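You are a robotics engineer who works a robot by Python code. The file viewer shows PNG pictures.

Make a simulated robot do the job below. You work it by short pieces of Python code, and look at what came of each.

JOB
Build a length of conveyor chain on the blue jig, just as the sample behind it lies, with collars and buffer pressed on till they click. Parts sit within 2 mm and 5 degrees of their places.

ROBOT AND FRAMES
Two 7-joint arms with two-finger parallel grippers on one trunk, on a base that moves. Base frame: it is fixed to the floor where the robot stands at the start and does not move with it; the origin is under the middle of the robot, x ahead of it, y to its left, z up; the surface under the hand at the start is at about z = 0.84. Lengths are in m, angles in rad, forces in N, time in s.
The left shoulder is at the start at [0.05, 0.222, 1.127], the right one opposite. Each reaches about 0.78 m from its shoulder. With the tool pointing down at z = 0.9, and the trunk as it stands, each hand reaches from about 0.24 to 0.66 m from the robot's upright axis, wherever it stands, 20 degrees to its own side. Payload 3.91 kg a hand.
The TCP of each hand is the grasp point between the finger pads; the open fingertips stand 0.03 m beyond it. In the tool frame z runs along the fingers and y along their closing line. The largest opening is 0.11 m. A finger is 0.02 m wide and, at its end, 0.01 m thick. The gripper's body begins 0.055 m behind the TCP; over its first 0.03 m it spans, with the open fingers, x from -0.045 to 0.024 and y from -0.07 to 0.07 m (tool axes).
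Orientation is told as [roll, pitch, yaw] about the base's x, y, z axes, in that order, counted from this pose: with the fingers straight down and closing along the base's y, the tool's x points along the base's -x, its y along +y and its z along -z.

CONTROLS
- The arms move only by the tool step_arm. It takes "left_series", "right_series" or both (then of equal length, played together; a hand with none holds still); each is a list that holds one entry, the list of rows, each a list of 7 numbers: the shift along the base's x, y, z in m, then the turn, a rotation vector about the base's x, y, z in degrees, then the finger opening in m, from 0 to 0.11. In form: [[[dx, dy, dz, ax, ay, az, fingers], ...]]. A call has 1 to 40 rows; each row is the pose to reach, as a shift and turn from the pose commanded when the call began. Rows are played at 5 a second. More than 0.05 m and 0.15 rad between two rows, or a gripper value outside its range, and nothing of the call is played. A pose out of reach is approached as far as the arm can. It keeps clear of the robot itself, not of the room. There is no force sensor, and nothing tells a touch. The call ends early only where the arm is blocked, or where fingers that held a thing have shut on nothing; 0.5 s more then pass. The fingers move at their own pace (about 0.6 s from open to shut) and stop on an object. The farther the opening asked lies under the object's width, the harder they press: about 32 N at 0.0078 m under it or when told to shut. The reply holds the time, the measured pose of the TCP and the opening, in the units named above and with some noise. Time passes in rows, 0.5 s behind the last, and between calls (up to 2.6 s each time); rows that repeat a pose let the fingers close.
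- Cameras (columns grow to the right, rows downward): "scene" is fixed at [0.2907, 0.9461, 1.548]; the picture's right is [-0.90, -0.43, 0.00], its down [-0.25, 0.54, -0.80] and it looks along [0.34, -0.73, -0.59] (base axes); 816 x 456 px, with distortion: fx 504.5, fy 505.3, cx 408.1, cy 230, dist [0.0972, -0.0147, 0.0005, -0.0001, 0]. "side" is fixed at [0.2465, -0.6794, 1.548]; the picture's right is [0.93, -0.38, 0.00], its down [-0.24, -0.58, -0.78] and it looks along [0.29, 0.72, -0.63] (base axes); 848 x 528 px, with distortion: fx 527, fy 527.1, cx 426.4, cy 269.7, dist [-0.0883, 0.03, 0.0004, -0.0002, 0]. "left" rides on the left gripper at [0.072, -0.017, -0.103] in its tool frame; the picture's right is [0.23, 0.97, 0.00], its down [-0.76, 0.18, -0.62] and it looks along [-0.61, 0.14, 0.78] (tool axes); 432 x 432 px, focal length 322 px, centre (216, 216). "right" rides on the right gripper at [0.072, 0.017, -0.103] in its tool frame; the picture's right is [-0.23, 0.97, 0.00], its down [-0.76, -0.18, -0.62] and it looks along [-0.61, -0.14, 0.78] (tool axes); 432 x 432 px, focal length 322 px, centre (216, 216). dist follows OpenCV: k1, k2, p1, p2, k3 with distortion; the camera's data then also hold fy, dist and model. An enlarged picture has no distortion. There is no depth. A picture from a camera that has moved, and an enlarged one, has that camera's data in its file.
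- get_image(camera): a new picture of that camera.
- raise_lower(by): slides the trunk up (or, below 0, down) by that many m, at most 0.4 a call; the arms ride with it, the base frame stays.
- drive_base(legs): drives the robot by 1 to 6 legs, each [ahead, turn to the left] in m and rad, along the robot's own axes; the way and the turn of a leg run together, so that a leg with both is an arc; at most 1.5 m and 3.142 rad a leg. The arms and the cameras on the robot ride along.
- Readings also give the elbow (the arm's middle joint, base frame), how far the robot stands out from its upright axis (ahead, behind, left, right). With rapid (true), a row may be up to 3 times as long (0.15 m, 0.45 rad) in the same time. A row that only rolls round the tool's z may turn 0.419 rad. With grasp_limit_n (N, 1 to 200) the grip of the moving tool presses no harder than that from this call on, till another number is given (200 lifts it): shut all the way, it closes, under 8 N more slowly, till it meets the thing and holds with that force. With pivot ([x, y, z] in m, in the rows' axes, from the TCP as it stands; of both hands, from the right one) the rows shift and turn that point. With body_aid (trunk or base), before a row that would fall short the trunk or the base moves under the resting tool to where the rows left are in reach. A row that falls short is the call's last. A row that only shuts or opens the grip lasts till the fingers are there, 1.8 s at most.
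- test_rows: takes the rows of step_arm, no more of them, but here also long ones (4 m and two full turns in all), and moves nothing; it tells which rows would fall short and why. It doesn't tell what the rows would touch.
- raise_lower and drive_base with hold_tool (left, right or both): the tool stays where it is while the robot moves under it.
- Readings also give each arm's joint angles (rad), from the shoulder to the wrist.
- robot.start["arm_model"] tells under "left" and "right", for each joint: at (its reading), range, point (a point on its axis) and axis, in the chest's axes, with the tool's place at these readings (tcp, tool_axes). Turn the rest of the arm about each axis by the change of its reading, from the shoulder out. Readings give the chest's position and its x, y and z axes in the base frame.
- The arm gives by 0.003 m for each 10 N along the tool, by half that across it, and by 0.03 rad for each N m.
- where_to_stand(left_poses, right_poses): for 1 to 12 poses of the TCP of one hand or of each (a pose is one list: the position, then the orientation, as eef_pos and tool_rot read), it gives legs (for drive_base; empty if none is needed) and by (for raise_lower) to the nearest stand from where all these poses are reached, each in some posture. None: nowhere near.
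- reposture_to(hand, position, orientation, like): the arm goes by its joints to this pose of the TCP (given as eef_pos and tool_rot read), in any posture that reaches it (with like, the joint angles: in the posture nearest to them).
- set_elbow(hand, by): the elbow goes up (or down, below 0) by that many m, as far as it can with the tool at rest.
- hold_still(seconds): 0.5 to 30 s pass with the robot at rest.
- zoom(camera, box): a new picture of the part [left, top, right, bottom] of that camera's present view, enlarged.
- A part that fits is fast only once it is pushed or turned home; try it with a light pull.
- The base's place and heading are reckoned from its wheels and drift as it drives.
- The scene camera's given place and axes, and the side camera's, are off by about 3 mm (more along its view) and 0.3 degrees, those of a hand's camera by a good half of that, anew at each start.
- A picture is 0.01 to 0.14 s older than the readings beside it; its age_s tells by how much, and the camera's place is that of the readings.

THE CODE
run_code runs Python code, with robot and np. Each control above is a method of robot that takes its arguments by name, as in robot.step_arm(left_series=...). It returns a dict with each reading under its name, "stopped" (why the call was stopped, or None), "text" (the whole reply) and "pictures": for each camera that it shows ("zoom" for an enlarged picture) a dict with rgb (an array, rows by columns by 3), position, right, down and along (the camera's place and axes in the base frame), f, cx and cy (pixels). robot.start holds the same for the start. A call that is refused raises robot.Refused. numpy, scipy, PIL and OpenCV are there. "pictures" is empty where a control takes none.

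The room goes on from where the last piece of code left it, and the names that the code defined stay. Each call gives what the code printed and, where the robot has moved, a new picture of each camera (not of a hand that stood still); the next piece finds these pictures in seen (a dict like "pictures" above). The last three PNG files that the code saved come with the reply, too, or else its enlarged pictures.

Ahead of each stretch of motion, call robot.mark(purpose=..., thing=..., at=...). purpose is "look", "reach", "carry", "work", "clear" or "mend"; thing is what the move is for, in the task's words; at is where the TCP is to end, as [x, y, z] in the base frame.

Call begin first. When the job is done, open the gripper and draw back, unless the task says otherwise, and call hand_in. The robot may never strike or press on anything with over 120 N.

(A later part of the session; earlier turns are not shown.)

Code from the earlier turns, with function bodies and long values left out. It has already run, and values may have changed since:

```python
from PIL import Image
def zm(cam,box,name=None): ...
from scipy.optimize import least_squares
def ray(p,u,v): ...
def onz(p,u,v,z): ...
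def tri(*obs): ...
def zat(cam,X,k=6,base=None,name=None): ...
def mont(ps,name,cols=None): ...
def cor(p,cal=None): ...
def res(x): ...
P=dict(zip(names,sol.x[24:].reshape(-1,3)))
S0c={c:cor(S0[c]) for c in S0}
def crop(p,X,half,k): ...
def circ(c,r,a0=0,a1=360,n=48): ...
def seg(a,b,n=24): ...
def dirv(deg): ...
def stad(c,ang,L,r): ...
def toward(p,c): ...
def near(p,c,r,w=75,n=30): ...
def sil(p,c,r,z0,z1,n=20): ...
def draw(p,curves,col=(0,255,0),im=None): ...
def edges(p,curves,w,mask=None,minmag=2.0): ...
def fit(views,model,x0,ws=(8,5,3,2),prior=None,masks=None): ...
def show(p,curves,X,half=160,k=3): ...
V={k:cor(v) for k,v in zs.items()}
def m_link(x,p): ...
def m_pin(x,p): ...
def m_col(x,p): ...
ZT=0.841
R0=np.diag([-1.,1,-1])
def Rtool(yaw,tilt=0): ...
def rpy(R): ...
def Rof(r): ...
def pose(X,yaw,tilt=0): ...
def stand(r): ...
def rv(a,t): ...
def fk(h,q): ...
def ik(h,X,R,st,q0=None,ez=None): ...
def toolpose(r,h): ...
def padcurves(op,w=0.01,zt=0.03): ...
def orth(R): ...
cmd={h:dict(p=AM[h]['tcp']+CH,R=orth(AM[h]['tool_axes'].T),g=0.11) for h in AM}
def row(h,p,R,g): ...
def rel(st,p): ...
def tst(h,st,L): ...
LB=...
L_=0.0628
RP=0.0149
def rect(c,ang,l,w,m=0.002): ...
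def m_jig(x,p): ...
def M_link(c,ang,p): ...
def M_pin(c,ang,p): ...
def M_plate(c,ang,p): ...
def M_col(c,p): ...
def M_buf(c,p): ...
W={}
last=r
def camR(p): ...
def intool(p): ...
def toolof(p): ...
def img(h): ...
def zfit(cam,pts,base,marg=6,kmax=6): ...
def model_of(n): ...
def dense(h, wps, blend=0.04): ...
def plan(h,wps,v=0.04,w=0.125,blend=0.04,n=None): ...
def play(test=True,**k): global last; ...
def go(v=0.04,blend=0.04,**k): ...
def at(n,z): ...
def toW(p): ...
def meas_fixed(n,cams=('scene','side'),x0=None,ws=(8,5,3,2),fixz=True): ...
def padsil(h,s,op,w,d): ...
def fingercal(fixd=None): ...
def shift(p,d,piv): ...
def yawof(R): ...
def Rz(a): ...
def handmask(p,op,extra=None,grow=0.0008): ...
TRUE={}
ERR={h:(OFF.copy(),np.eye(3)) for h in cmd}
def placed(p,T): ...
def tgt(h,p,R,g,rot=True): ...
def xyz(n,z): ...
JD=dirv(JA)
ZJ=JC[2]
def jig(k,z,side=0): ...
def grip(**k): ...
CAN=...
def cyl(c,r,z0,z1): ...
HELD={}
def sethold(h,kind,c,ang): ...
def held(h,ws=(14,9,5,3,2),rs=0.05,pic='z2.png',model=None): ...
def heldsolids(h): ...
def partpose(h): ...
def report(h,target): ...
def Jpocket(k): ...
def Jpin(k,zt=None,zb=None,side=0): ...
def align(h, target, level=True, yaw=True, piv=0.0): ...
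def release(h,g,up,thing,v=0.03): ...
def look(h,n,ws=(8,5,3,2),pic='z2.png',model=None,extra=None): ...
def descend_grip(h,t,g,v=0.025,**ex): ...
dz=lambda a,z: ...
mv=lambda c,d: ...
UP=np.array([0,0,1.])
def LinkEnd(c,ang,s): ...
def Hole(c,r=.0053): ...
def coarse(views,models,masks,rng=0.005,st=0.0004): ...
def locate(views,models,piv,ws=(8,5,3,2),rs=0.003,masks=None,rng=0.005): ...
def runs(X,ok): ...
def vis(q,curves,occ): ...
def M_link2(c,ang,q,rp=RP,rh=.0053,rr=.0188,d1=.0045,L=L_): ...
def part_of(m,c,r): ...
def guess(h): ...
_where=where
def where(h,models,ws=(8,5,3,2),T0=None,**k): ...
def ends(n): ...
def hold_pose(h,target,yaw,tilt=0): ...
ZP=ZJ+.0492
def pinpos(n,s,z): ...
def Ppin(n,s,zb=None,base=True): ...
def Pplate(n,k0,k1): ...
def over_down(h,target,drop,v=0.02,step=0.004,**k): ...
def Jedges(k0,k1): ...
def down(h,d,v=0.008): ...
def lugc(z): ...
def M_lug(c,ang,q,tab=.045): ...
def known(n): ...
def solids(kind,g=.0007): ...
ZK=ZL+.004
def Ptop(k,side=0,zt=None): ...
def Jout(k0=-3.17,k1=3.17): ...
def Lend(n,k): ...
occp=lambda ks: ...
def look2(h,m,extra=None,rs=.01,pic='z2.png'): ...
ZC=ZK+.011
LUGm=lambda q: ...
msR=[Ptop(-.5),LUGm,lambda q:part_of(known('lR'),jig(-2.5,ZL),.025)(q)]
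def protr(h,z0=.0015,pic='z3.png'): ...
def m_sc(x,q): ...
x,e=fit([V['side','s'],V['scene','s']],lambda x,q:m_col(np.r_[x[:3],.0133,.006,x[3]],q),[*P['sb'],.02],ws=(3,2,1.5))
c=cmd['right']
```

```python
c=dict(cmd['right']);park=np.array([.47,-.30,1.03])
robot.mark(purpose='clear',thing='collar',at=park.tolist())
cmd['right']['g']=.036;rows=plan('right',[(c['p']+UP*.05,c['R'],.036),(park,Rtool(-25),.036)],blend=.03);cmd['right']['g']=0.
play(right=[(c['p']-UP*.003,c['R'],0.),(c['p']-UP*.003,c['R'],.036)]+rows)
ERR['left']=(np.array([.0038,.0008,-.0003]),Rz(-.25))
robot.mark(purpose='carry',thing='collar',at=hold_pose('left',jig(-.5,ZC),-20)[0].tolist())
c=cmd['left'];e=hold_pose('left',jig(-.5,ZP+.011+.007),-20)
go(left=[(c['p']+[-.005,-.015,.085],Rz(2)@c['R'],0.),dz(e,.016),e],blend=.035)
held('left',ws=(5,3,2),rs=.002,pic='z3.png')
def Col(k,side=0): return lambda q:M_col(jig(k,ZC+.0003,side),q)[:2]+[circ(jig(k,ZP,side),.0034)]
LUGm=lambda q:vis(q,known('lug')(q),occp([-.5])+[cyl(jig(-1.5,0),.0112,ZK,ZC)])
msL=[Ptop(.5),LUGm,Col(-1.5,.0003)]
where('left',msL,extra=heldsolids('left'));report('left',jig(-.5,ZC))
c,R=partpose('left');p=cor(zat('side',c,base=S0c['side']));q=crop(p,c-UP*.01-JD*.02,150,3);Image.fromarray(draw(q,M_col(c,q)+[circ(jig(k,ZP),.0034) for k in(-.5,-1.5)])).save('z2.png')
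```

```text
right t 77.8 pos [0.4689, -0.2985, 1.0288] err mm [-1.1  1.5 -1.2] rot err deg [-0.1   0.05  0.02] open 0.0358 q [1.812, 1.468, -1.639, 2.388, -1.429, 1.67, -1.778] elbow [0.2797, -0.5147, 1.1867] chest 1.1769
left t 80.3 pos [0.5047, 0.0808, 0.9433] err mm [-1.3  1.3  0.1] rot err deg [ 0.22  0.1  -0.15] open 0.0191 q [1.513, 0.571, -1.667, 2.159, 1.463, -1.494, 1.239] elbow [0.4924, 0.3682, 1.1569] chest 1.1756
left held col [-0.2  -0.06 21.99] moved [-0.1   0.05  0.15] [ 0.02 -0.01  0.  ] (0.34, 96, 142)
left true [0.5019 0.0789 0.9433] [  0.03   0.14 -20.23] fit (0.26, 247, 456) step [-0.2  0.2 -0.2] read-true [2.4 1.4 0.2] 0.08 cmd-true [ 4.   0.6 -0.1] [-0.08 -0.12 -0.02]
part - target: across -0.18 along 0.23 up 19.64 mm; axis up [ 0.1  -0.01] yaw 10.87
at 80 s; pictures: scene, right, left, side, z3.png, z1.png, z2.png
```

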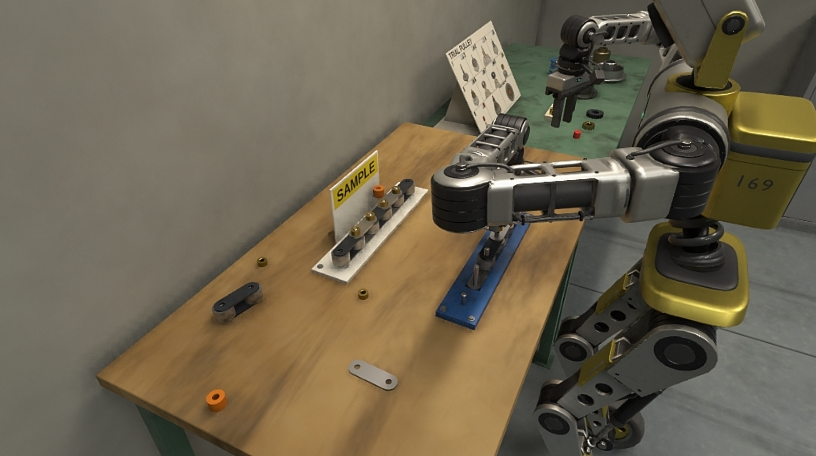

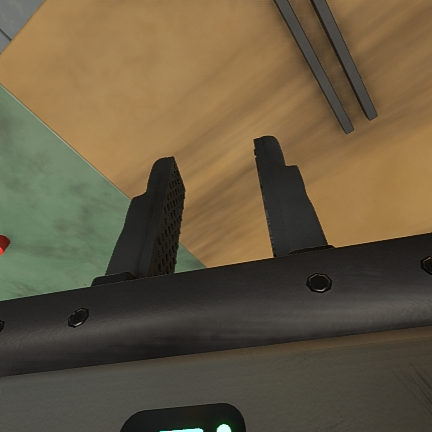

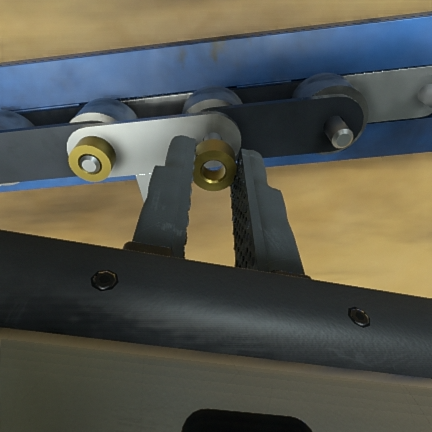

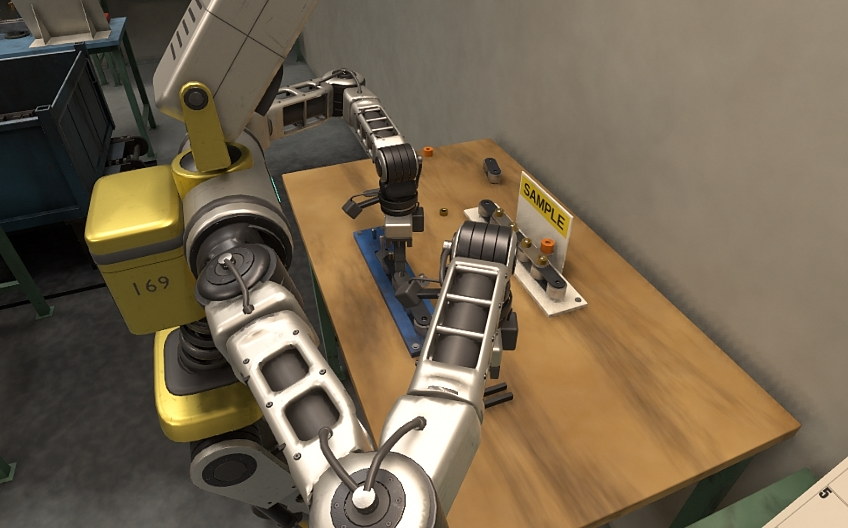

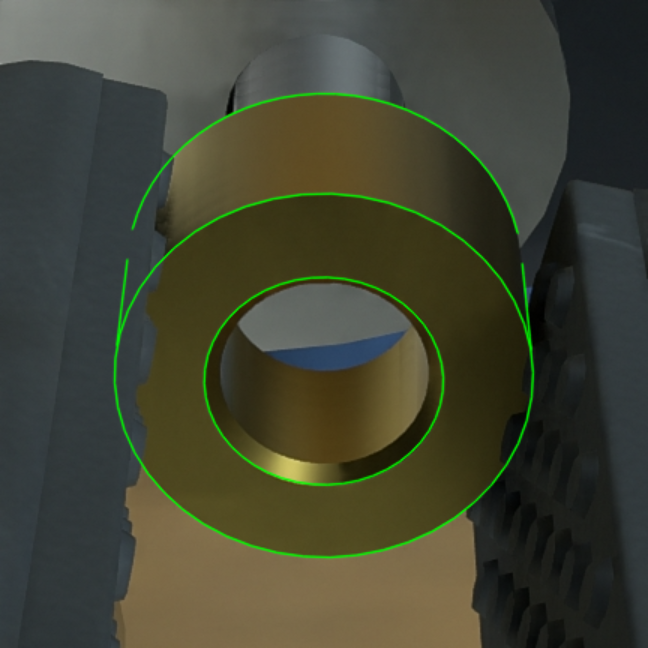

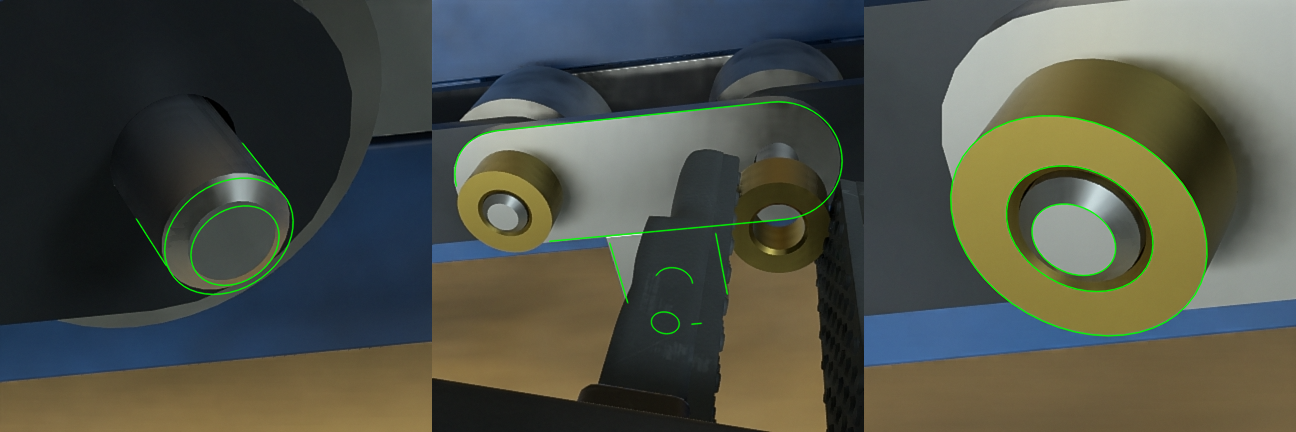

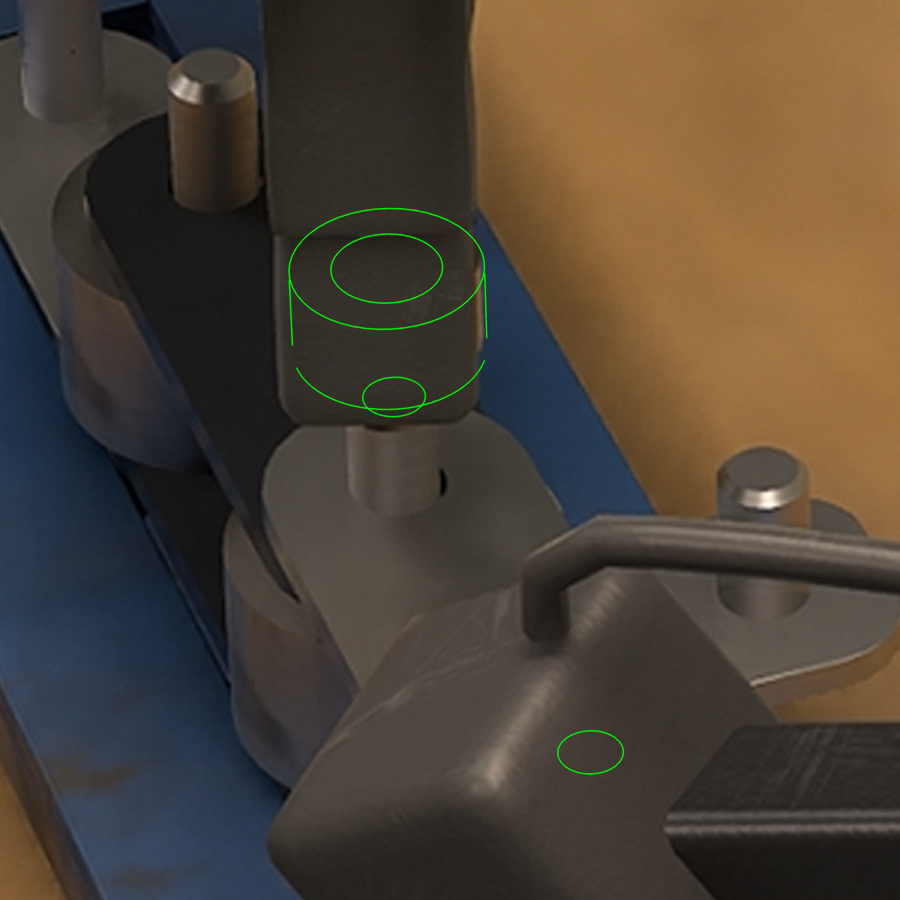

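```python
def press(h,target,ms,thing,over=.0065,top=.018,z0=.0015):
    e0=ERR[h][0].copy();robot.mark(purpose='work',thing=thing,at=align(h,target,yaw=False)[0].tolist())
    over_down(h,target+UP*top,top+over,yaw=False,level=False)
    held(h,ws=(8,5,3,2),rs=.01,pic=None);g=guess(h)
    where(h,ms,extra=heldsolids(h),T0=(np.array(target)-g[1]@HELD[h][1],g[1]),pic='z1.png');report(h,target);protr(h,z0,pic='z2.png')
    sq=e0[2]-ERR[h][0][2];print('pressed by mm',round(sq*1e3,1));return sq
def pull(h,sq,ms,target,by=.003,z0=.0015):
    c=cmd[h];play(**{h:[mv(c,UP*sq),mv(c,UP*(sq+by))]})
    held(h,ws=(8,5,3,2),rs=.01,pic=None);where(h,ms,extra=heldsolids(h),T0=TRUE[h],pic=None);report(h,target);protr(h,z0,pic='z3.png')
sq=press('left',jig(-.5,ZC+.0003),msL,'collar')
if abs(partpose('left')[0][2]-ZC)<.001: pull('left',sq,msL,jig(-.5,ZC+.0003))
```

```text
left t 82.1 pos [0.5037, 0.0796, 0.9233] err mm [-2.4  0.4  6. ] rot err deg [ 0.2  -0.13 -0.03] open 0.0191 q [1.471, 0.565, -1.698, 2.143, 1.401, -1.468, 1.237] elbow [0.4906, 0.3662, 1.1482] chest 1.1748
left held col [-0.1  -0.04 21.74] moved [ 0.08 -0.06 -0.24] [ 0.1  -0.12  0.  ] (0.4, 95, 142)
left true [0.5023 0.0786 0.9238] [  0.17   0.18 -20.36] fit (0.25, 304, 456) step [0.1 0.  0.1] read-true [ 2.3  1.3 -0.1] 0.08 cmd-true [ 3.9  0.6 -6.5] [-0.22 -0.11  0.11]
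part - target: across 0.06 along 0.06 up 0.10 mm; axis up [ 0.19 -0.03] yaw 10.74
pin top over the part top, mm [0.   0.   1.68] (0.0, 63)
pressed by mm 6.4
left t 82.8 pos [0.5034, 0.0795, 0.9234] err mm [-2.7  0.3 -3.3] rot err deg [ 0.23 -0.03 -0.03] open 0.0191 q [1.487, 0.564, -1.714, 2.149, 1.408, -1.457, 1.244] elbow [0.4915, 0.3669, 1.151] chest 1.175
left held col [-0.08 -0.05 21.71] moved [ 0.02 -0.   -0.03] [0.1  0.03 0.  ] (0.42, 94, 142)
left true [0.5022 0.0786 0.9238] [  0.19   0.24 -20.31] fit (0.25, 310, 456) step [-0. -0.  0.] read-true [ 2.3  1.8 -0.4] 0.05 cmd-true [3.9 0.6 2.9] [-0.26 -0.16  0.06]
part - target: across -0.01 along 0.06 up 0.17 mm; axis up [0.19 0.02] yaw 10.79
pin top over the part top, mm [0.   0.   1.66] (0.01, 63)
at 83 s; pictures: scene, left, side, z1.png, z2.png, z3.png
```

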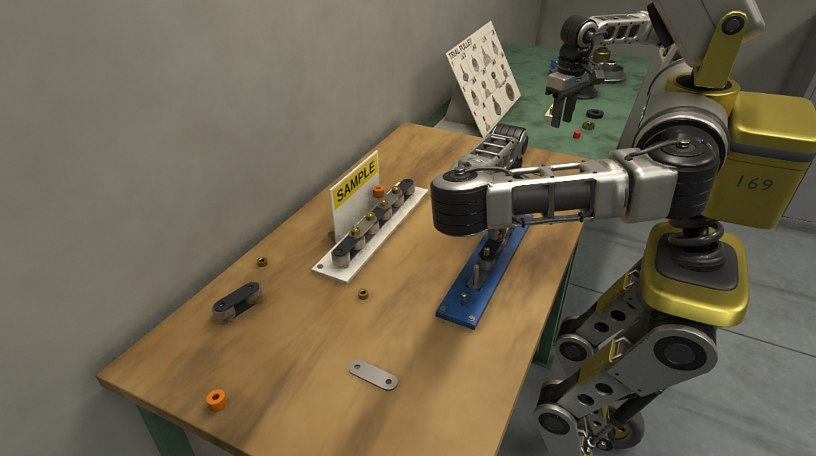

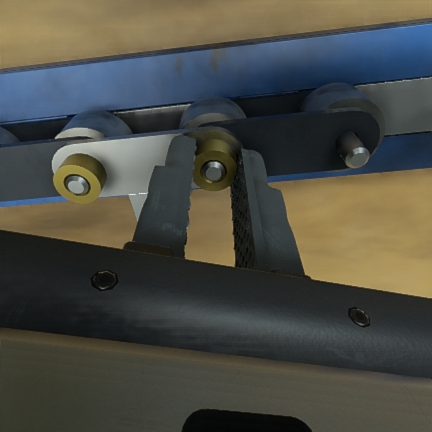

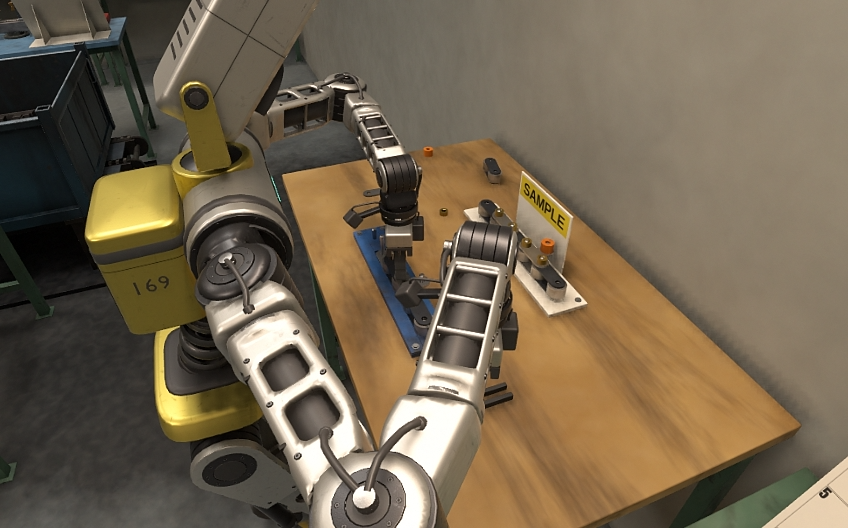

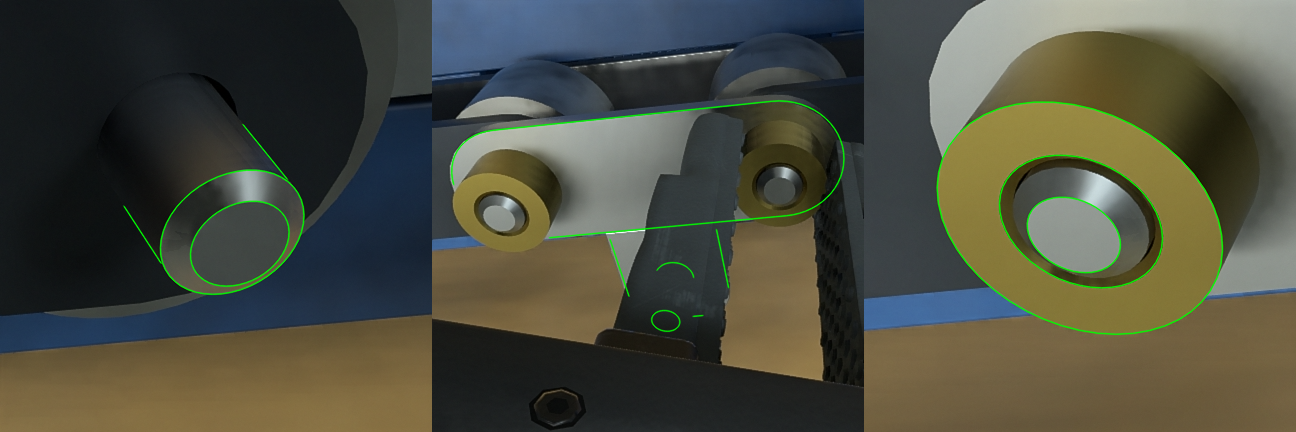

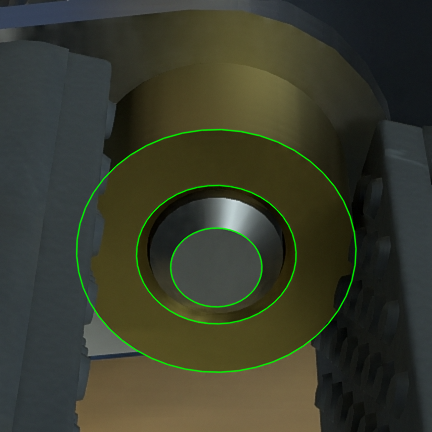

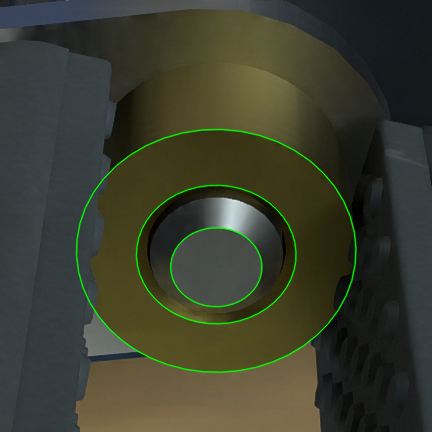

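```python
def letgo(h,g,wps,thing,back=.003,blend=.03):
    c=dict(cmd[h]);robot.mark(purpose='clear',thing=thing,at=[float(v) for v in wps[-1][0]])
    cmd[h]['g']=g;rows=plan(h,wps,blend=blend);cmd[h]['g']=c['g']
    return play(**{h:[(c['p']-UP*back,c['R'],c['g']),(c['p']-UP*back,c['R'],g)]+rows})
c=cmd['left'];letgo('left',.036,[(c['p']+UP*.05,c['R'],.036),(np.array([.52,.33,1.04]),Rtool(-35),.052)],'collar')
b1=zm('scene',[480,200,816,456],'z1.png');b1['cam']='scene'
b2=zm('side',[0,250,420,528],'z2.png');b2['cam']='side'
b3=zm('side',[0,0,420,330],'z3.png');b3['cam']='side'
print(last['text'])
```

```text
left t 85.9 pos [0.5192, 0.3321, 1.0415] err mm [-0.8  2.1  1.5] rot err deg [ 0.12 -0.23 -0.06] open 0.0531 q [1.682, 1.407, -1.489, 2.159, 1.689, -1.719, 0.15] elbow [0.2997, 0.5125, 1.1832] chest 1.1755
time_s: 85.9
left_eef_pos: [0.5192, 0.3321, 1.0415]
left_tool_rot: [0.004, -0.002, -0.612]
left_opening: 0.0531
left_joint angles: [1.682, 1.407, -1.489, 2.159, 1.689, -1.719, 0.15]
left_elbow: [0.2997, 0.5125, 1.1832]
right_eef_pos: [0.4691, -0.2981, 1.0281]
right_tool_rot: [0.0, -0.002, -0.438]
right_opening: 0.0358
right_joint angles: [1.813, 1.464, -1.639, 2.388, -1.426, 1.674, -1.777]
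right_elbow: [0.2821, -0.517, 1.1872]
left joints allow a turn about the tool's z of: [3.142, -2.793]
trunk travel left (down, up): [-0.419, 0.063]
robot x, y, heading: [0.1837, 0.002, 0.002]
stands out: [0.389, 0.293, 0.576, 0.578]
chest position: [0.1817, 0.0005, 1.1755]
chest axes: [[1.0, 0.0008, 0.0], [-0.0008, 1.0, 0.0], [0.0, 0.0, 1.0]]
at 86 s; pictures: scene, left, side, z1.png, z2.png, z3.png
```

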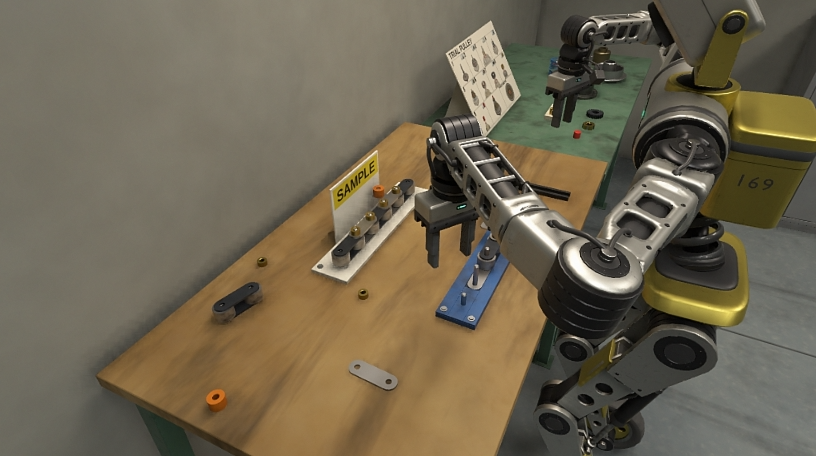

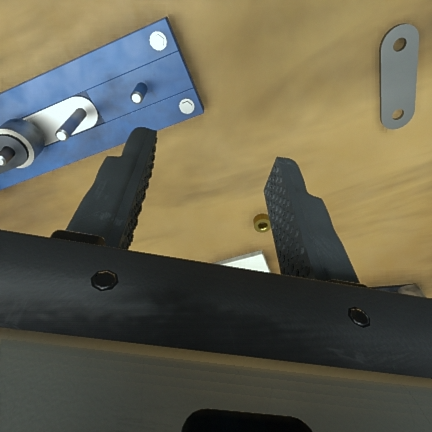

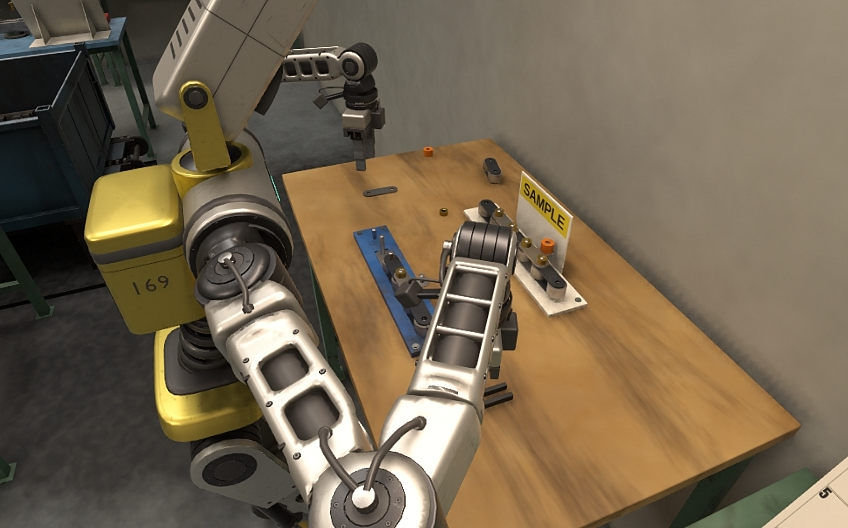

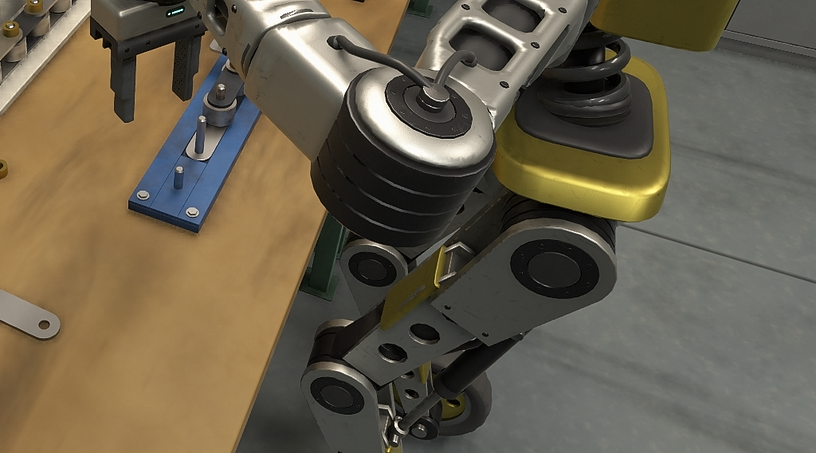

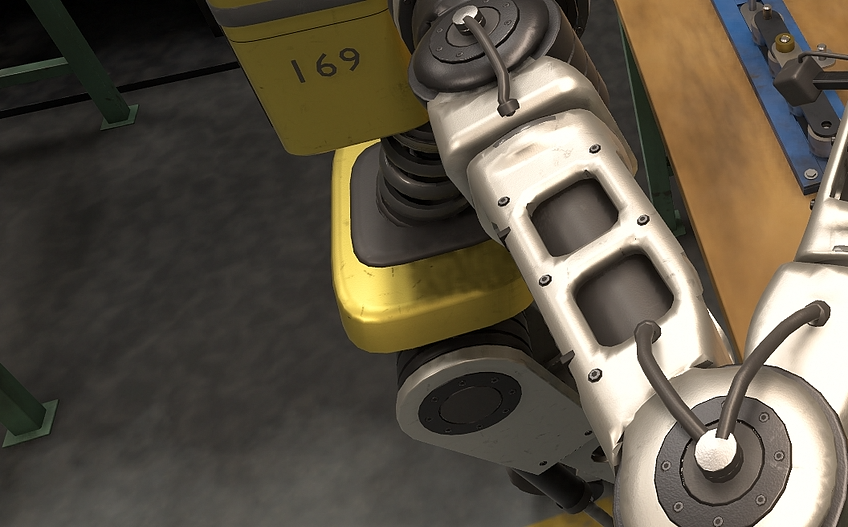

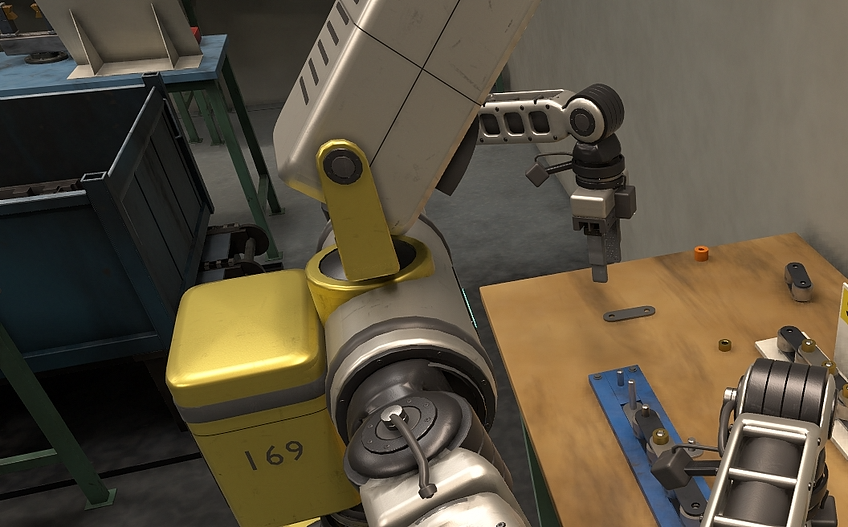

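```python
def tri_m(a,b,y0=0.002):
    o1,d1=ray(cor(a[0]),*a[1:]);o2,d2=ray(cor(b[0]),*b[1:]);o2=o2*[1,-1,1]+[0,2*y0,0];d2=d2*[1,-1,1]
    A=np.zeros((3,3));bb=np.zeros(3)
    for o,d in((o1,d1),(o2,d2)): M=np.eye(3)-np.outer(d,d);A+=M;bb+=M@o
    X=np.linalg.solve(A,bb);return X-[.179,y0,0],np.linalg.norm(M@(X-o))
print('hip',tri_m((b1,547,268),(b2,470,403)))
print('waist rear low',tri_m((b1,650,218),(b2,358,348)));print('waist rear top',tri_m((b1,655,190),(b2,352,312)))
c1=cor(b1);c2=cor(b2)
def ony(p,u,v,y): o,d=ray(p,u,v);return o+d*(y-o[1])/d[1]
for y in(.14,.16): print('waist front',ony(c1,497,178,y)-[.179,0,0],'knee',ony(c1,335,396,y)-[.179,0,0],'wheel',ony(c1,452,402,y)-[.179,0,0])
print('legs behind',onz(c2,30,425,0),onz(c2,120,118,0));print('table legs',onz(c2,668,232,0),onz(c1,318,292,0))
print('near-left corner',onz(cor(b3),479,287,ZT));print('cart',onz(cor(b3),262,275,0))
for st in [(0.15,0.38,-55,0.05),(0.14,0.38,-65,0.05),(0.13,0.38,-75,0.05),(0.14,0.40,-70,0.05),(0.14,0.42,-75,0.05)]:
    sh=Rz(st[2])@[.05,.222,0]+[st[0],st[1],0];print(st,sh)
    for p in LB[1:]:
        q,e,el=ik('left',p[:3],Rof(p[3:]),st,q0=np.array(last['left_joint angles']),ez=-.02);print('  ',np.round(p[:3],3),np.round(q,2),round(e,1),np.round(el,2))
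```

```text
hip (array([-0.0492,  0.1736,  0.8127]), np.float64(0.0031819109445769883))
waist rear low (array([-0.1155,  0.1474,  0.8929]), np.float64(0.00046773627491873107))
waist rear top (array([-0.1144,  0.1257,  0.9109]), np.float64(0.00040587043367408033))
waist front [0.0229 0.14   0.8812] knee [0.119  0.14   0.4291] wheel [-0.0173  0.14    0.5057]
waist front [0.0252 0.16   0.8978] knee [0.1188 0.16   0.4568] wheel [-0.014   0.16    0.5316]
legs behind [-0.7177  0.6317  0.    ] [-0.7003  1.4514  0.    ]
table legs [0.4137 0.628  0.    ] [ 0.3884 -0.3993 -0.    ]
near-left corner [0.3637 0.6773 0.841 ]
cart [-0.3073  2.7281  0.    ]
(0.15, 0.38, -55, 0.05) [0.3605 0.4664 0.    ]
   [0.9   0.447 0.872] [ 1.43  1.3  -1.89  0.83  1.86 -1.21 -1.38] 0.0 [0.65 0.55 1.16]
   [0.505 0.236 0.95 ] [ 1.45  1.07 -1.59  2.31  1.44 -1.52  0.61] 0.0 [0.66 0.48 1.16]
   [0.505 0.236 0.886] [ 1.49  1.02 -1.88  2.24  1.29 -1.3   0.64] 0.0 [0.66 0.47 1.16]
   [0.588 0.479 0.872] [ 1.64  2.14 -2.13  2.38  1.17 -1.26  1.21] 0.0 [0.49 0.73 1.16]
   [0.504 0.173 0.93 ] [ 1.49  0.86 -1.68  2.08  1.44 -1.45  0.6 ] 0.0 [0.65 0.42 1.16]
   [0.94  0.325 0.872] [ 1.52  0.96 -2.19  0.62  2.03 -0.99  0.39] 0.0 [0.66 0.45 1.16]
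   [0.504 0.142 0.92 ] [ 1.49  0.82 -1.74  2.11  1.2  -1.34  1.27] 0.0 [0.65 0.41 1.16]
   [0.785 0.63  0.875] [ 1.68  2.01 -1.99  1.43  1.57 -1.25 -0.14] 0.0 [0.52 0.71 1.16]
   [0.533 0.047 0.93 ] [ 1.5   0.51 -1.66  1.49  1.52 -1.44  1.93] 0.0 [0.62 0.32 1.16]
(0.14, 0.38, -65, 0.05) [0.3623 0.4285 0.    ]
   [0.9   0.447 0.872] [ 0.43  1.53 -0.88  0.85  1.85 -1.22 -1.44] 0.0 [0.64 0.53 1.16]
   [0.505 0.236 0.95 ] [ 1.27  1.37 -1.42  2.43  1.42 -1.52  0.6 ] 0.0 [0.66 0.48 1.16]
   [0.505 0.236 0.886] [ 1.41  1.32 -1.83  2.36  1.23 -1.31  0.63] 0.0 [0.66 0.47 1.16]
   [0.588 0.479 0.872] [ 1.62  2.47 -2.09  2.37  1.18 -1.26  1.03] 0.0 [0.45 0.71 1.16]
   [0.504 0.173 0.93 ] [ 1.44  1.15 -1.64  2.21  1.41 -1.45  0.63] 0.0 [0.66 0.41 1.16]
   [0.94  0.325 0.872] [ 1.46  1.28 -2.    0.74  1.87 -1.    0.4 ] 0.0 [0.66 0.45 1.16]
   [0.504 0.142 0.92 ] [ 1.46  1.1  -1.73  2.25  1.17 -1.34  1.29] 0.0 [0.66 0.4  1.16]
   [0.785 0.63  0.875] [ 1.65  2.23 -1.96  1.36  1.6  -1.24 -0.25] 0.0 [0.52 0.68 1.16]
   [0.533 0.047 0.93 ] [ 1.49  0.8  -1.64  1.67  1.5  -1.45  1.99] 0.0 [0.64 0.31 1.16]
(0.13, 0.38, -75, 0.05) [0.3574 0.3892 0.    ]
   [0.9   0.447 0.872] [ 1.76  1.76 -2.25  0.77  1.91 -1.21 -1.56] 0.0 [0.63 0.5  1.16]
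   [0.505 0.236 0.95 ] [ 1.85  1.73 -2.02  2.51  1.42 -1.51  0.52] 2.4 [0.64 0.49 1.16]
   [0.505 0.236 0.886] [ 1.94  1.67 -2.4   2.45  1.18 -1.31  0.57] 0.0 [0.64 0.48 1.16]
   [0.588 0.479 0.872] [ 1.18  2.57 -2.07  2.31  1.32 -0.83  1.  ] 0.0 [0.47 0.65 1.26]
   [0.504 0.173 0.93 ] [ 1.09  1.45 -1.31  2.33  1.38 -1.45  0.6 ] 0.0 [0.65 0.42 1.16]
   [0.94  0.325 0.872] [ 0.9   1.52 -1.43  0.75  1.88 -0.99  0.33] 0.0 [0.65 0.44 1.16]
   [0.504 0.142 0.92 ] [ 1.26  1.41 -1.55  2.37  1.13 -1.34  1.28] 0.0 [0.65 0.4  1.16]
   [0.785 0.63  0.875] [ 1.63  2.4  -1.95  1.22  1.65 -1.24 -0.4 ] 0.0 [0.51 0.64 1.16]
   [0.533 0.047 0.93 ] [ 1.44  1.11 -1.6   1.83  1.48 -1.45  2.02] 0.0 [0.64 0.31 1.16]
(0.14, 0.4, -70, 0.05) [0.3657 0.4289 0.    ]
   [0.9   0.447 0.872] [ 2.    1.67 -2.43  0.88  1.82 -1.22 -1.42] 0.0 [0.64 0.54 1.16]
   [0.505 0.236 0.95 ] [ 1.1   1.44 -1.24  2.43  1.42 -1.52  0.62] 0.0 [0.66 0.48 1.16]
   [0.505 0.236 0.886] [ 1.34  1.4  -1.76  2.37  1.23 -1.31  0.65] 0.0 [0.66 0.46 1.16]
   [0.588 0.479 0.872] [ 1.61  2.56 -2.09  2.38  1.17 -1.26  1.04] 0.0 [0.45 0.71 1.16]
   [0.504 0.173 0.93 ] [ 1.41  1.22 -1.61  2.22  1.41 -1.45  0.64] 0.0 [0.66 0.41 1.16]
   [0.94  0.325 0.872] [ 1.39  1.38 -1.9   0.78  1.83 -1.    0.43] 0.0 [0.66 0.46 1.16]
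   [0.504 0.142 0.92 ] [ 1.44  1.18 -1.7   2.25  1.16 -1.35  1.31] 0.0 [0.66 0.4  1.16]
   [0.785 0.63  0.875] [ 1.64  2.32 -1.94  1.37  1.59 -1.24 -0.25] 0.0 [0.52 0.69 1.16]
   [0.533 0.047 0.93 ] [ 1.48  0.88 -1.63  1.68  1.5  -1.45  2.01] 0.0 [0.64 0.31 1.16]
(0.14, 0.42, -75, 0.05) [0.3674 0.4292 0.    ]
   [0.9   0.447 0.872] [ 1.79  1.76 -2.21  0.9   1.81 -1.22 -1.41] 0.0 [0.64 0.54 1.16]
   [0.505 0.236 0.95 ] [ 0.48  1.51 -0.62  2.44  1.42 -1.52  0.62] 0.0 [0.66 0.48 1.16]
   [0.505 0.236 0.886] [ 1.14  1.48 -1.56  2.37  1.23 -1.31  0.66] 0.0 [0.66 0.46 1.16]
   [0.588 0.479 0.872] [ 1.43  2.57 -2.08  2.38  1.2  -1.09  1.12] 0.0 [0.48 0.71 1.2 ]
   [0.504 0.173 0.93 ] [ 1.36  1.3  -1.56  2.22  1.41 -1.45  0.65] 0.0 [0.66 0.41 1.16]
   [0.94  0.325 0.872] [ 1.21  1.47 -1.71  0.8   1.81 -1.    0.44] 0.0 [0.66 0.46 1.16]
   [0.504 0.142 0.92 ] [ 1.41  1.26 -1.67  2.25  1.16 -1.35  1.31] 0.0 [0.66 0.4  1.16]
   [0.785 0.63  0.875] [ 1.63  2.42 -1.94  1.38  1.59 -1.24 -0.24] 0.0 [0.52 0.69 1.16]
   [0.533 0.047 0.93 ] [ 1.47  0.97 -1.62  1.68  1.5  -1.45  2.01] 0.0 [0.64 0.31 1.16]
at 86 s; pictures: none, as the robot has not moved
```

```python
legs=[[-0.082,np.radians(-92.)],[-0.33,0.],[0.,np.radians(34.)]]
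x,y,hd=.179,.002,0
for a,t in legs:
    for i in range(100): x+=a/100*np.cos(hd+t/200);y+=a/100*np.sin(hd+t/200);hd+=t/100
    print(x,y,np.degrees(hd))
before=last
robot.mark(purpose='reach',thing='left inner link',at=[0.903,0.446,0.873])
last=robot.drive_base(legs=[[float(a),float(t)] for a,t in legs]);print(last['text'])
```

```text
0.12796258355483842 0.054850791866518075 -91.99999999999977
0.13947941746666165 0.38464976478281926 -91.99999999999977
0.13947941746666165 0.38464976478281926 -57.999999999999346
time_s: 93.7
left_eef_pos: [0.5941, 0.2891, 1.041]
left_tool_rot: [-0.002, 0.0, -1.596]
left_opening: 0.0531
left_joint angles: [1.679, 1.405, -1.487, 2.154, 1.693, -1.719, 0.147]
left_elbow: [0.6249, 0.5697, 1.1849]
right_eef_pos: [0.0412, -0.0176, 1.0289]
right_tool_rot: [-0.003, 0.002, -1.42]
right_opening: 0.0358
right_joint angles: [1.812, 1.463, -1.635, 2.388, -1.426, 1.674, -1.775]
right_elbow: [-0.2444, 0.0145, 1.1888]
trunk travel left (down, up): [-0.418, 0.064]
robot x, y, heading: [0.1314, 0.387, -0.979]
stands out: [0.39, 0.293, 0.575, 0.578]
chest position: [0.1312, 0.3867, 1.176]
chest axes: [[0.5533, -0.833, 0.0], [0.833, 0.5533, 0.0003], [-0.0002, -0.0002, 1.0]]
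at 94 s; pictures: scene, right, left, side
```

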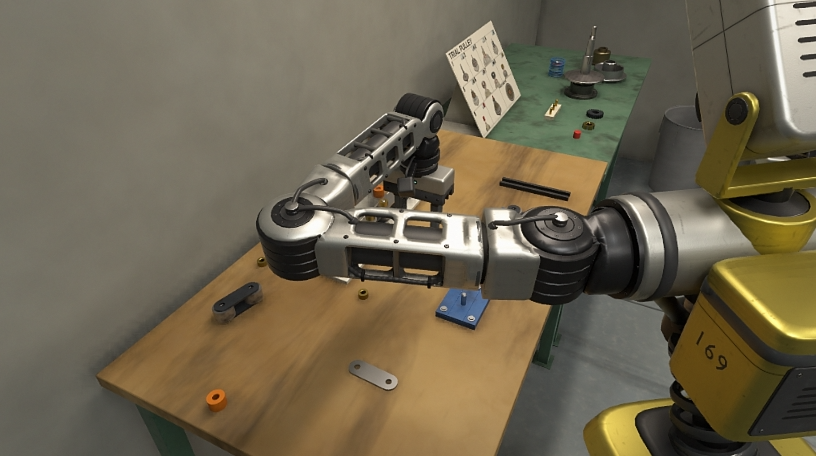

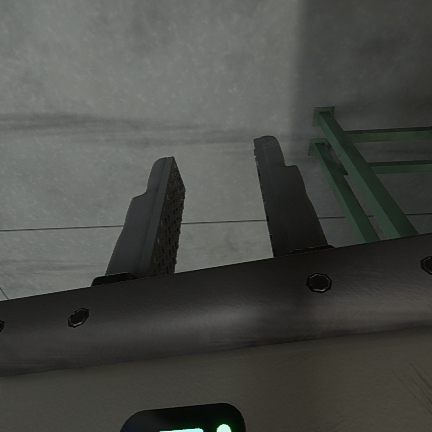

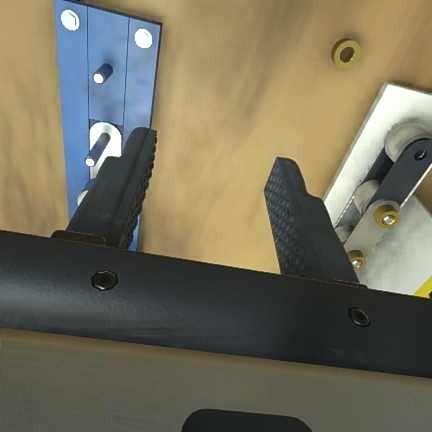

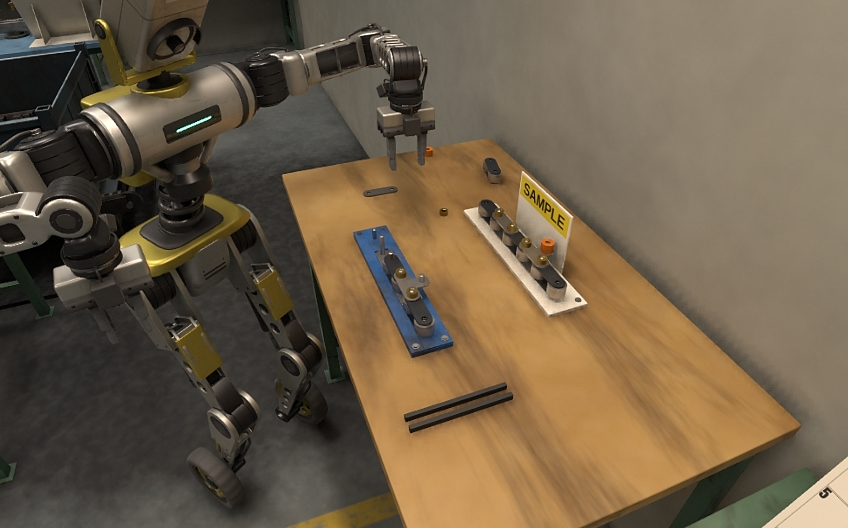

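```python
h='left';b=img(h);t,R=toolof(b);pb=cor(b)
print(onz(pb,99,79,ZJ+.0263),jig(2.5,0),onz(pb,347,53.5,.852),W['colA'],onz(pb,90,162,ZP),jig(1.5,0))
A=np.array([onz(pb,99,79,ZJ+.0263),onz(pb,347,53.5,.852),onz(pb,90,162,ZP),onz(pb,390,216,.904)])[:,:2];B=np.array([jig(2.5,0),W['colA'],jig(1.5,0),P['s1']])[:,:2]
s=least_squares(lambda x:((A-t[:2])@Rz(x[2])[:2,:2].T+x[:2]-B).ravel()*1e3,[*t[:2],0]);print(s.x,s.fun)
T=_where(h,[Jpin(2.5),known('colA'),Ppin('pL',1),Jout(1,3.174)],ws=(8,5,3,2),T0=(np.r_[s.x[:2],t[2]],Rz(s.x[2])@R))
for n in('lL','colF','plate','buf','colA'):
    x,e,vs=meas_fixed(n,cams=('scene',) if n=='colF' else ('scene','side'),ws=(4,3,2));print(n,(x-W[n])[:3]*1e3,e)
```

```text
[0.5045 0.2719 0.8807] [0.5059 0.2669 0.    ] [0.697  0.3241 0.852 ] [0.6989 0.3192 0.852 ] [0.5024 0.21   0.9036] [0.5046 0.2042 0.    ]
[ 0.5959  0.2829 -0.371 ] [ 1.1935 -0.5039  0.9267 -1.8765 -0.1489  0.3833 -1.9713  1.9971]
left true [0.5935 0.283  1.0406] [  0.34   0.35 -91.26] fit (0.26, 308, 502) step [-2.5  0.1  0. ] read-true [-0.2  6.  -0. ] -0.22 cmd-true [-73.5  47.   -0.6] [-0.48  0.15 56.26]
lL [-0.0061 -0.0627 -0.0892] (0.02, 590)
colF [-0.0285  0.0064 -0.    ] (0.01, 132)
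plate [-0.0376 -0.0825 -0.116 ] (0.24, 411)
buf [-0.0169  0.0425 -0.0009] (0.26, 222)
colA [0.0029 0.0092 0.0012] (0.25, 271)
at 94 s; pictures: z1.png
```

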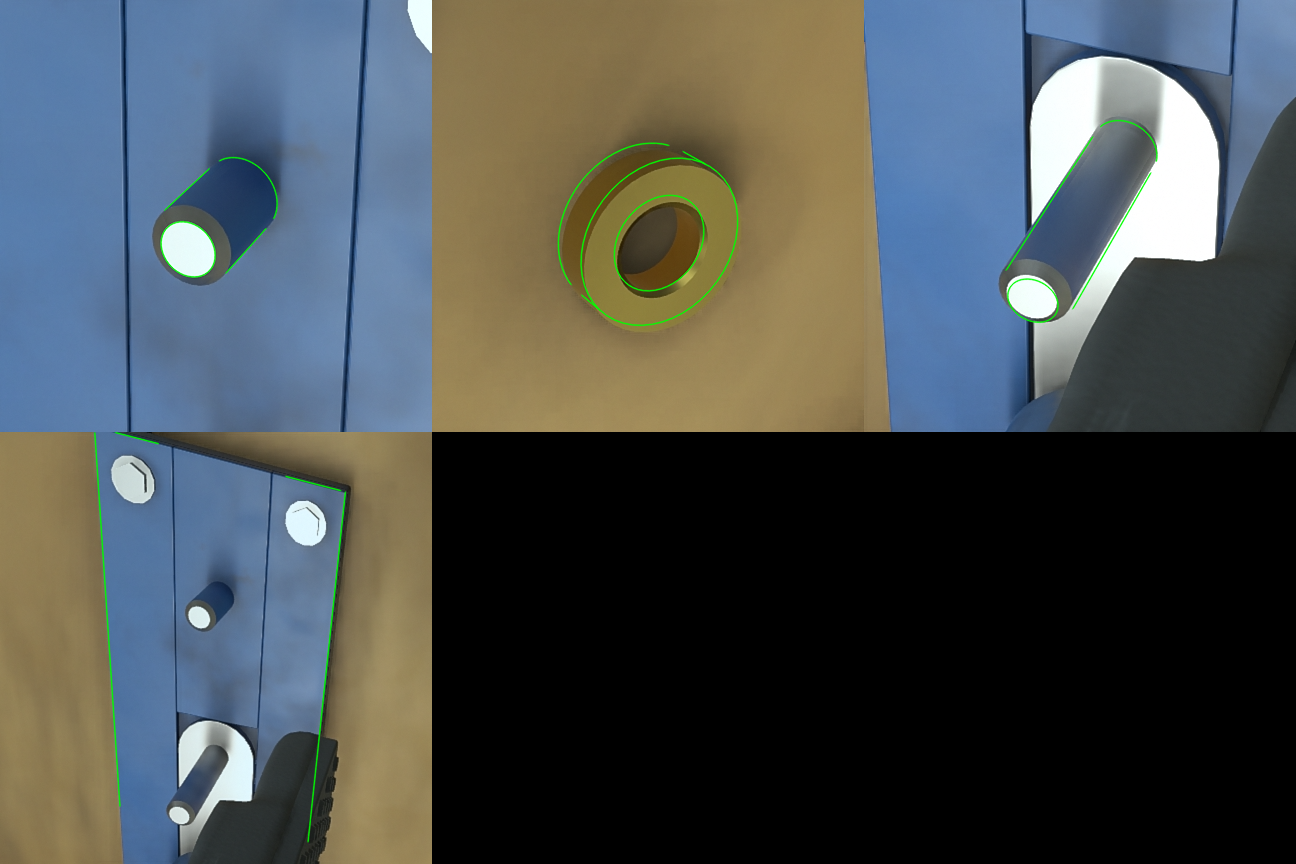

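```python
Rb=Rz(-56.41+0.046)
for h in cmd:
    cmd[h]['p']=Rb@(cmd[h]['p']-[.1817,.0003,0])+[.1312,.3867,0];cmd[h]['R']=Rb@cmd[h]['R'];print(cmd[h]['p'],yawof(cmd[h]['R']))
h='left';ERR[h]=(cmd[h]['p']-TRUE[h][0],Rz(-.15));print(ERR[h][0]);EB=ERR[h][0].copy()
def tst2(wps): print(robot.test_rows(left_series=[[row('left',*w) for w in wps]])['text'])
T_=lambda X,y,t=0:tgt('left',X,Rtool(y,t),.05)
y=W['lL'][3]-180
tst2([T_(xyz('lL',.96),y),T_(xyz('lL',.872),y),T_(xyz('lL',.95),y),T_(jig(2,.95),-91),T_(jig(2,.885),-91),T_(jig(2,.95),-91),T_([.59,.36,.94],-50),T_(xyz('plate',.9),-4),T_(xyz('plate',.87),-4),T_([.6,.4,.95],-30),T_(jig(1,.945),-91),T_(jig(1,.915),-91)])
for tl in(15,18,22):
    o=dirv(-13)*.03*np.sin(np.radians(tl))
    tst2([T_(xyz('colF',.96)-o,-13,tl),T_(xyz('colF',.872)-o,-13,tl),T_(xyz('colF',.96)-o,-13,tl),T_([.7,.3,.97],-30,tl),T_(jig(.5,.95),-60,tl),T_(jig(.5,.915),-60,tl)])
```

```text
[0.5931 0.2877 1.04  ] -91.36399999999999
[ 0.0409 -0.0197  1.03  ] -81.36399999999999
[-0.0004  0.0047 -0.0006]
every row is in reach
every row is in reach
every row is in reach
every row is in reach
at 94 s; pictures: scene, side
```

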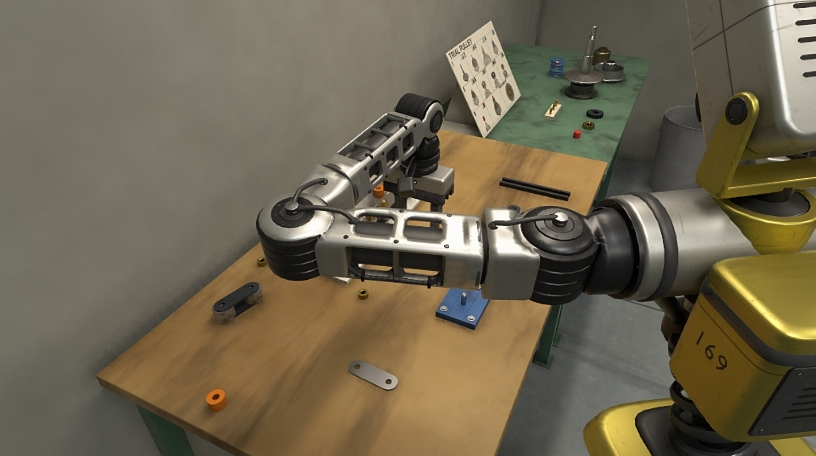

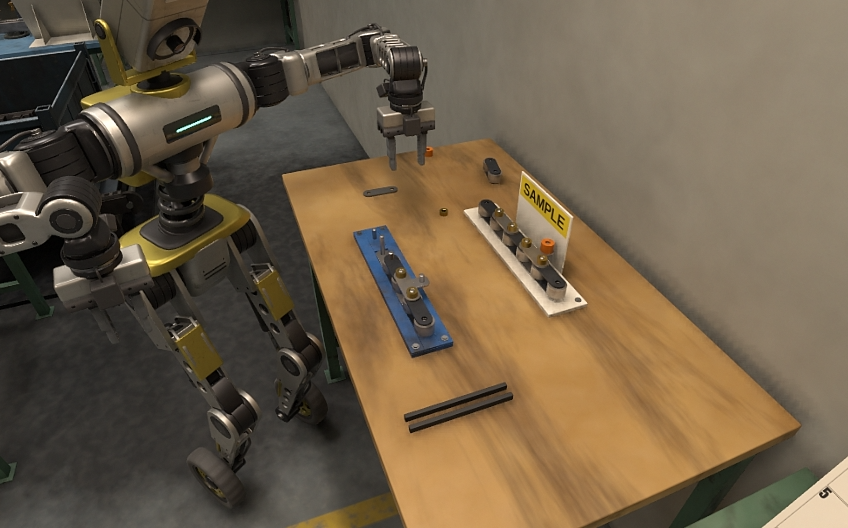

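```python
y=W['lL'][3]-180;ERR['left']=(EB+[.0015,-.0005,0],Rz(-.15))
robot.mark(purpose='reach',thing='left inner link',at=tgt('left',xyz('lL',.873),R0,0)[0].tolist())
go(left=[tgt('left',xyz('lL',.96)-[.01,.004,0],Rtool(y+1),.053),tgt('left',xyz('lL',.917),Rtool(y),.053)])
where('left',ends('lL'),pic='z1.png');
```

```text
left t 96.5 pos [0.9015, 0.4525, 0.9161] err mm [ 0.3  0.7 -0.3] rot err deg [0.27 0.11 0.12] open 0.0531 q [1.349, 1.293, -1.573, 0.716, 1.691, -1.389, -1.44] elbow [0.6356, 0.5421, 1.1579] chest 1.1786
left true [0.8989 0.4486 0.9158] [  -0.09   -0.2  -104.88] fit (0.26, 239, 254) step [-1.2  0.9 -1.2] read-true [ 2.6  3.8 -0. ] -0.2 cmd-true [2.3 3.2 0.6] [ 0.17 -0.14 -0.44]
at 96 s; pictures: scene, left, side, z1.png
```

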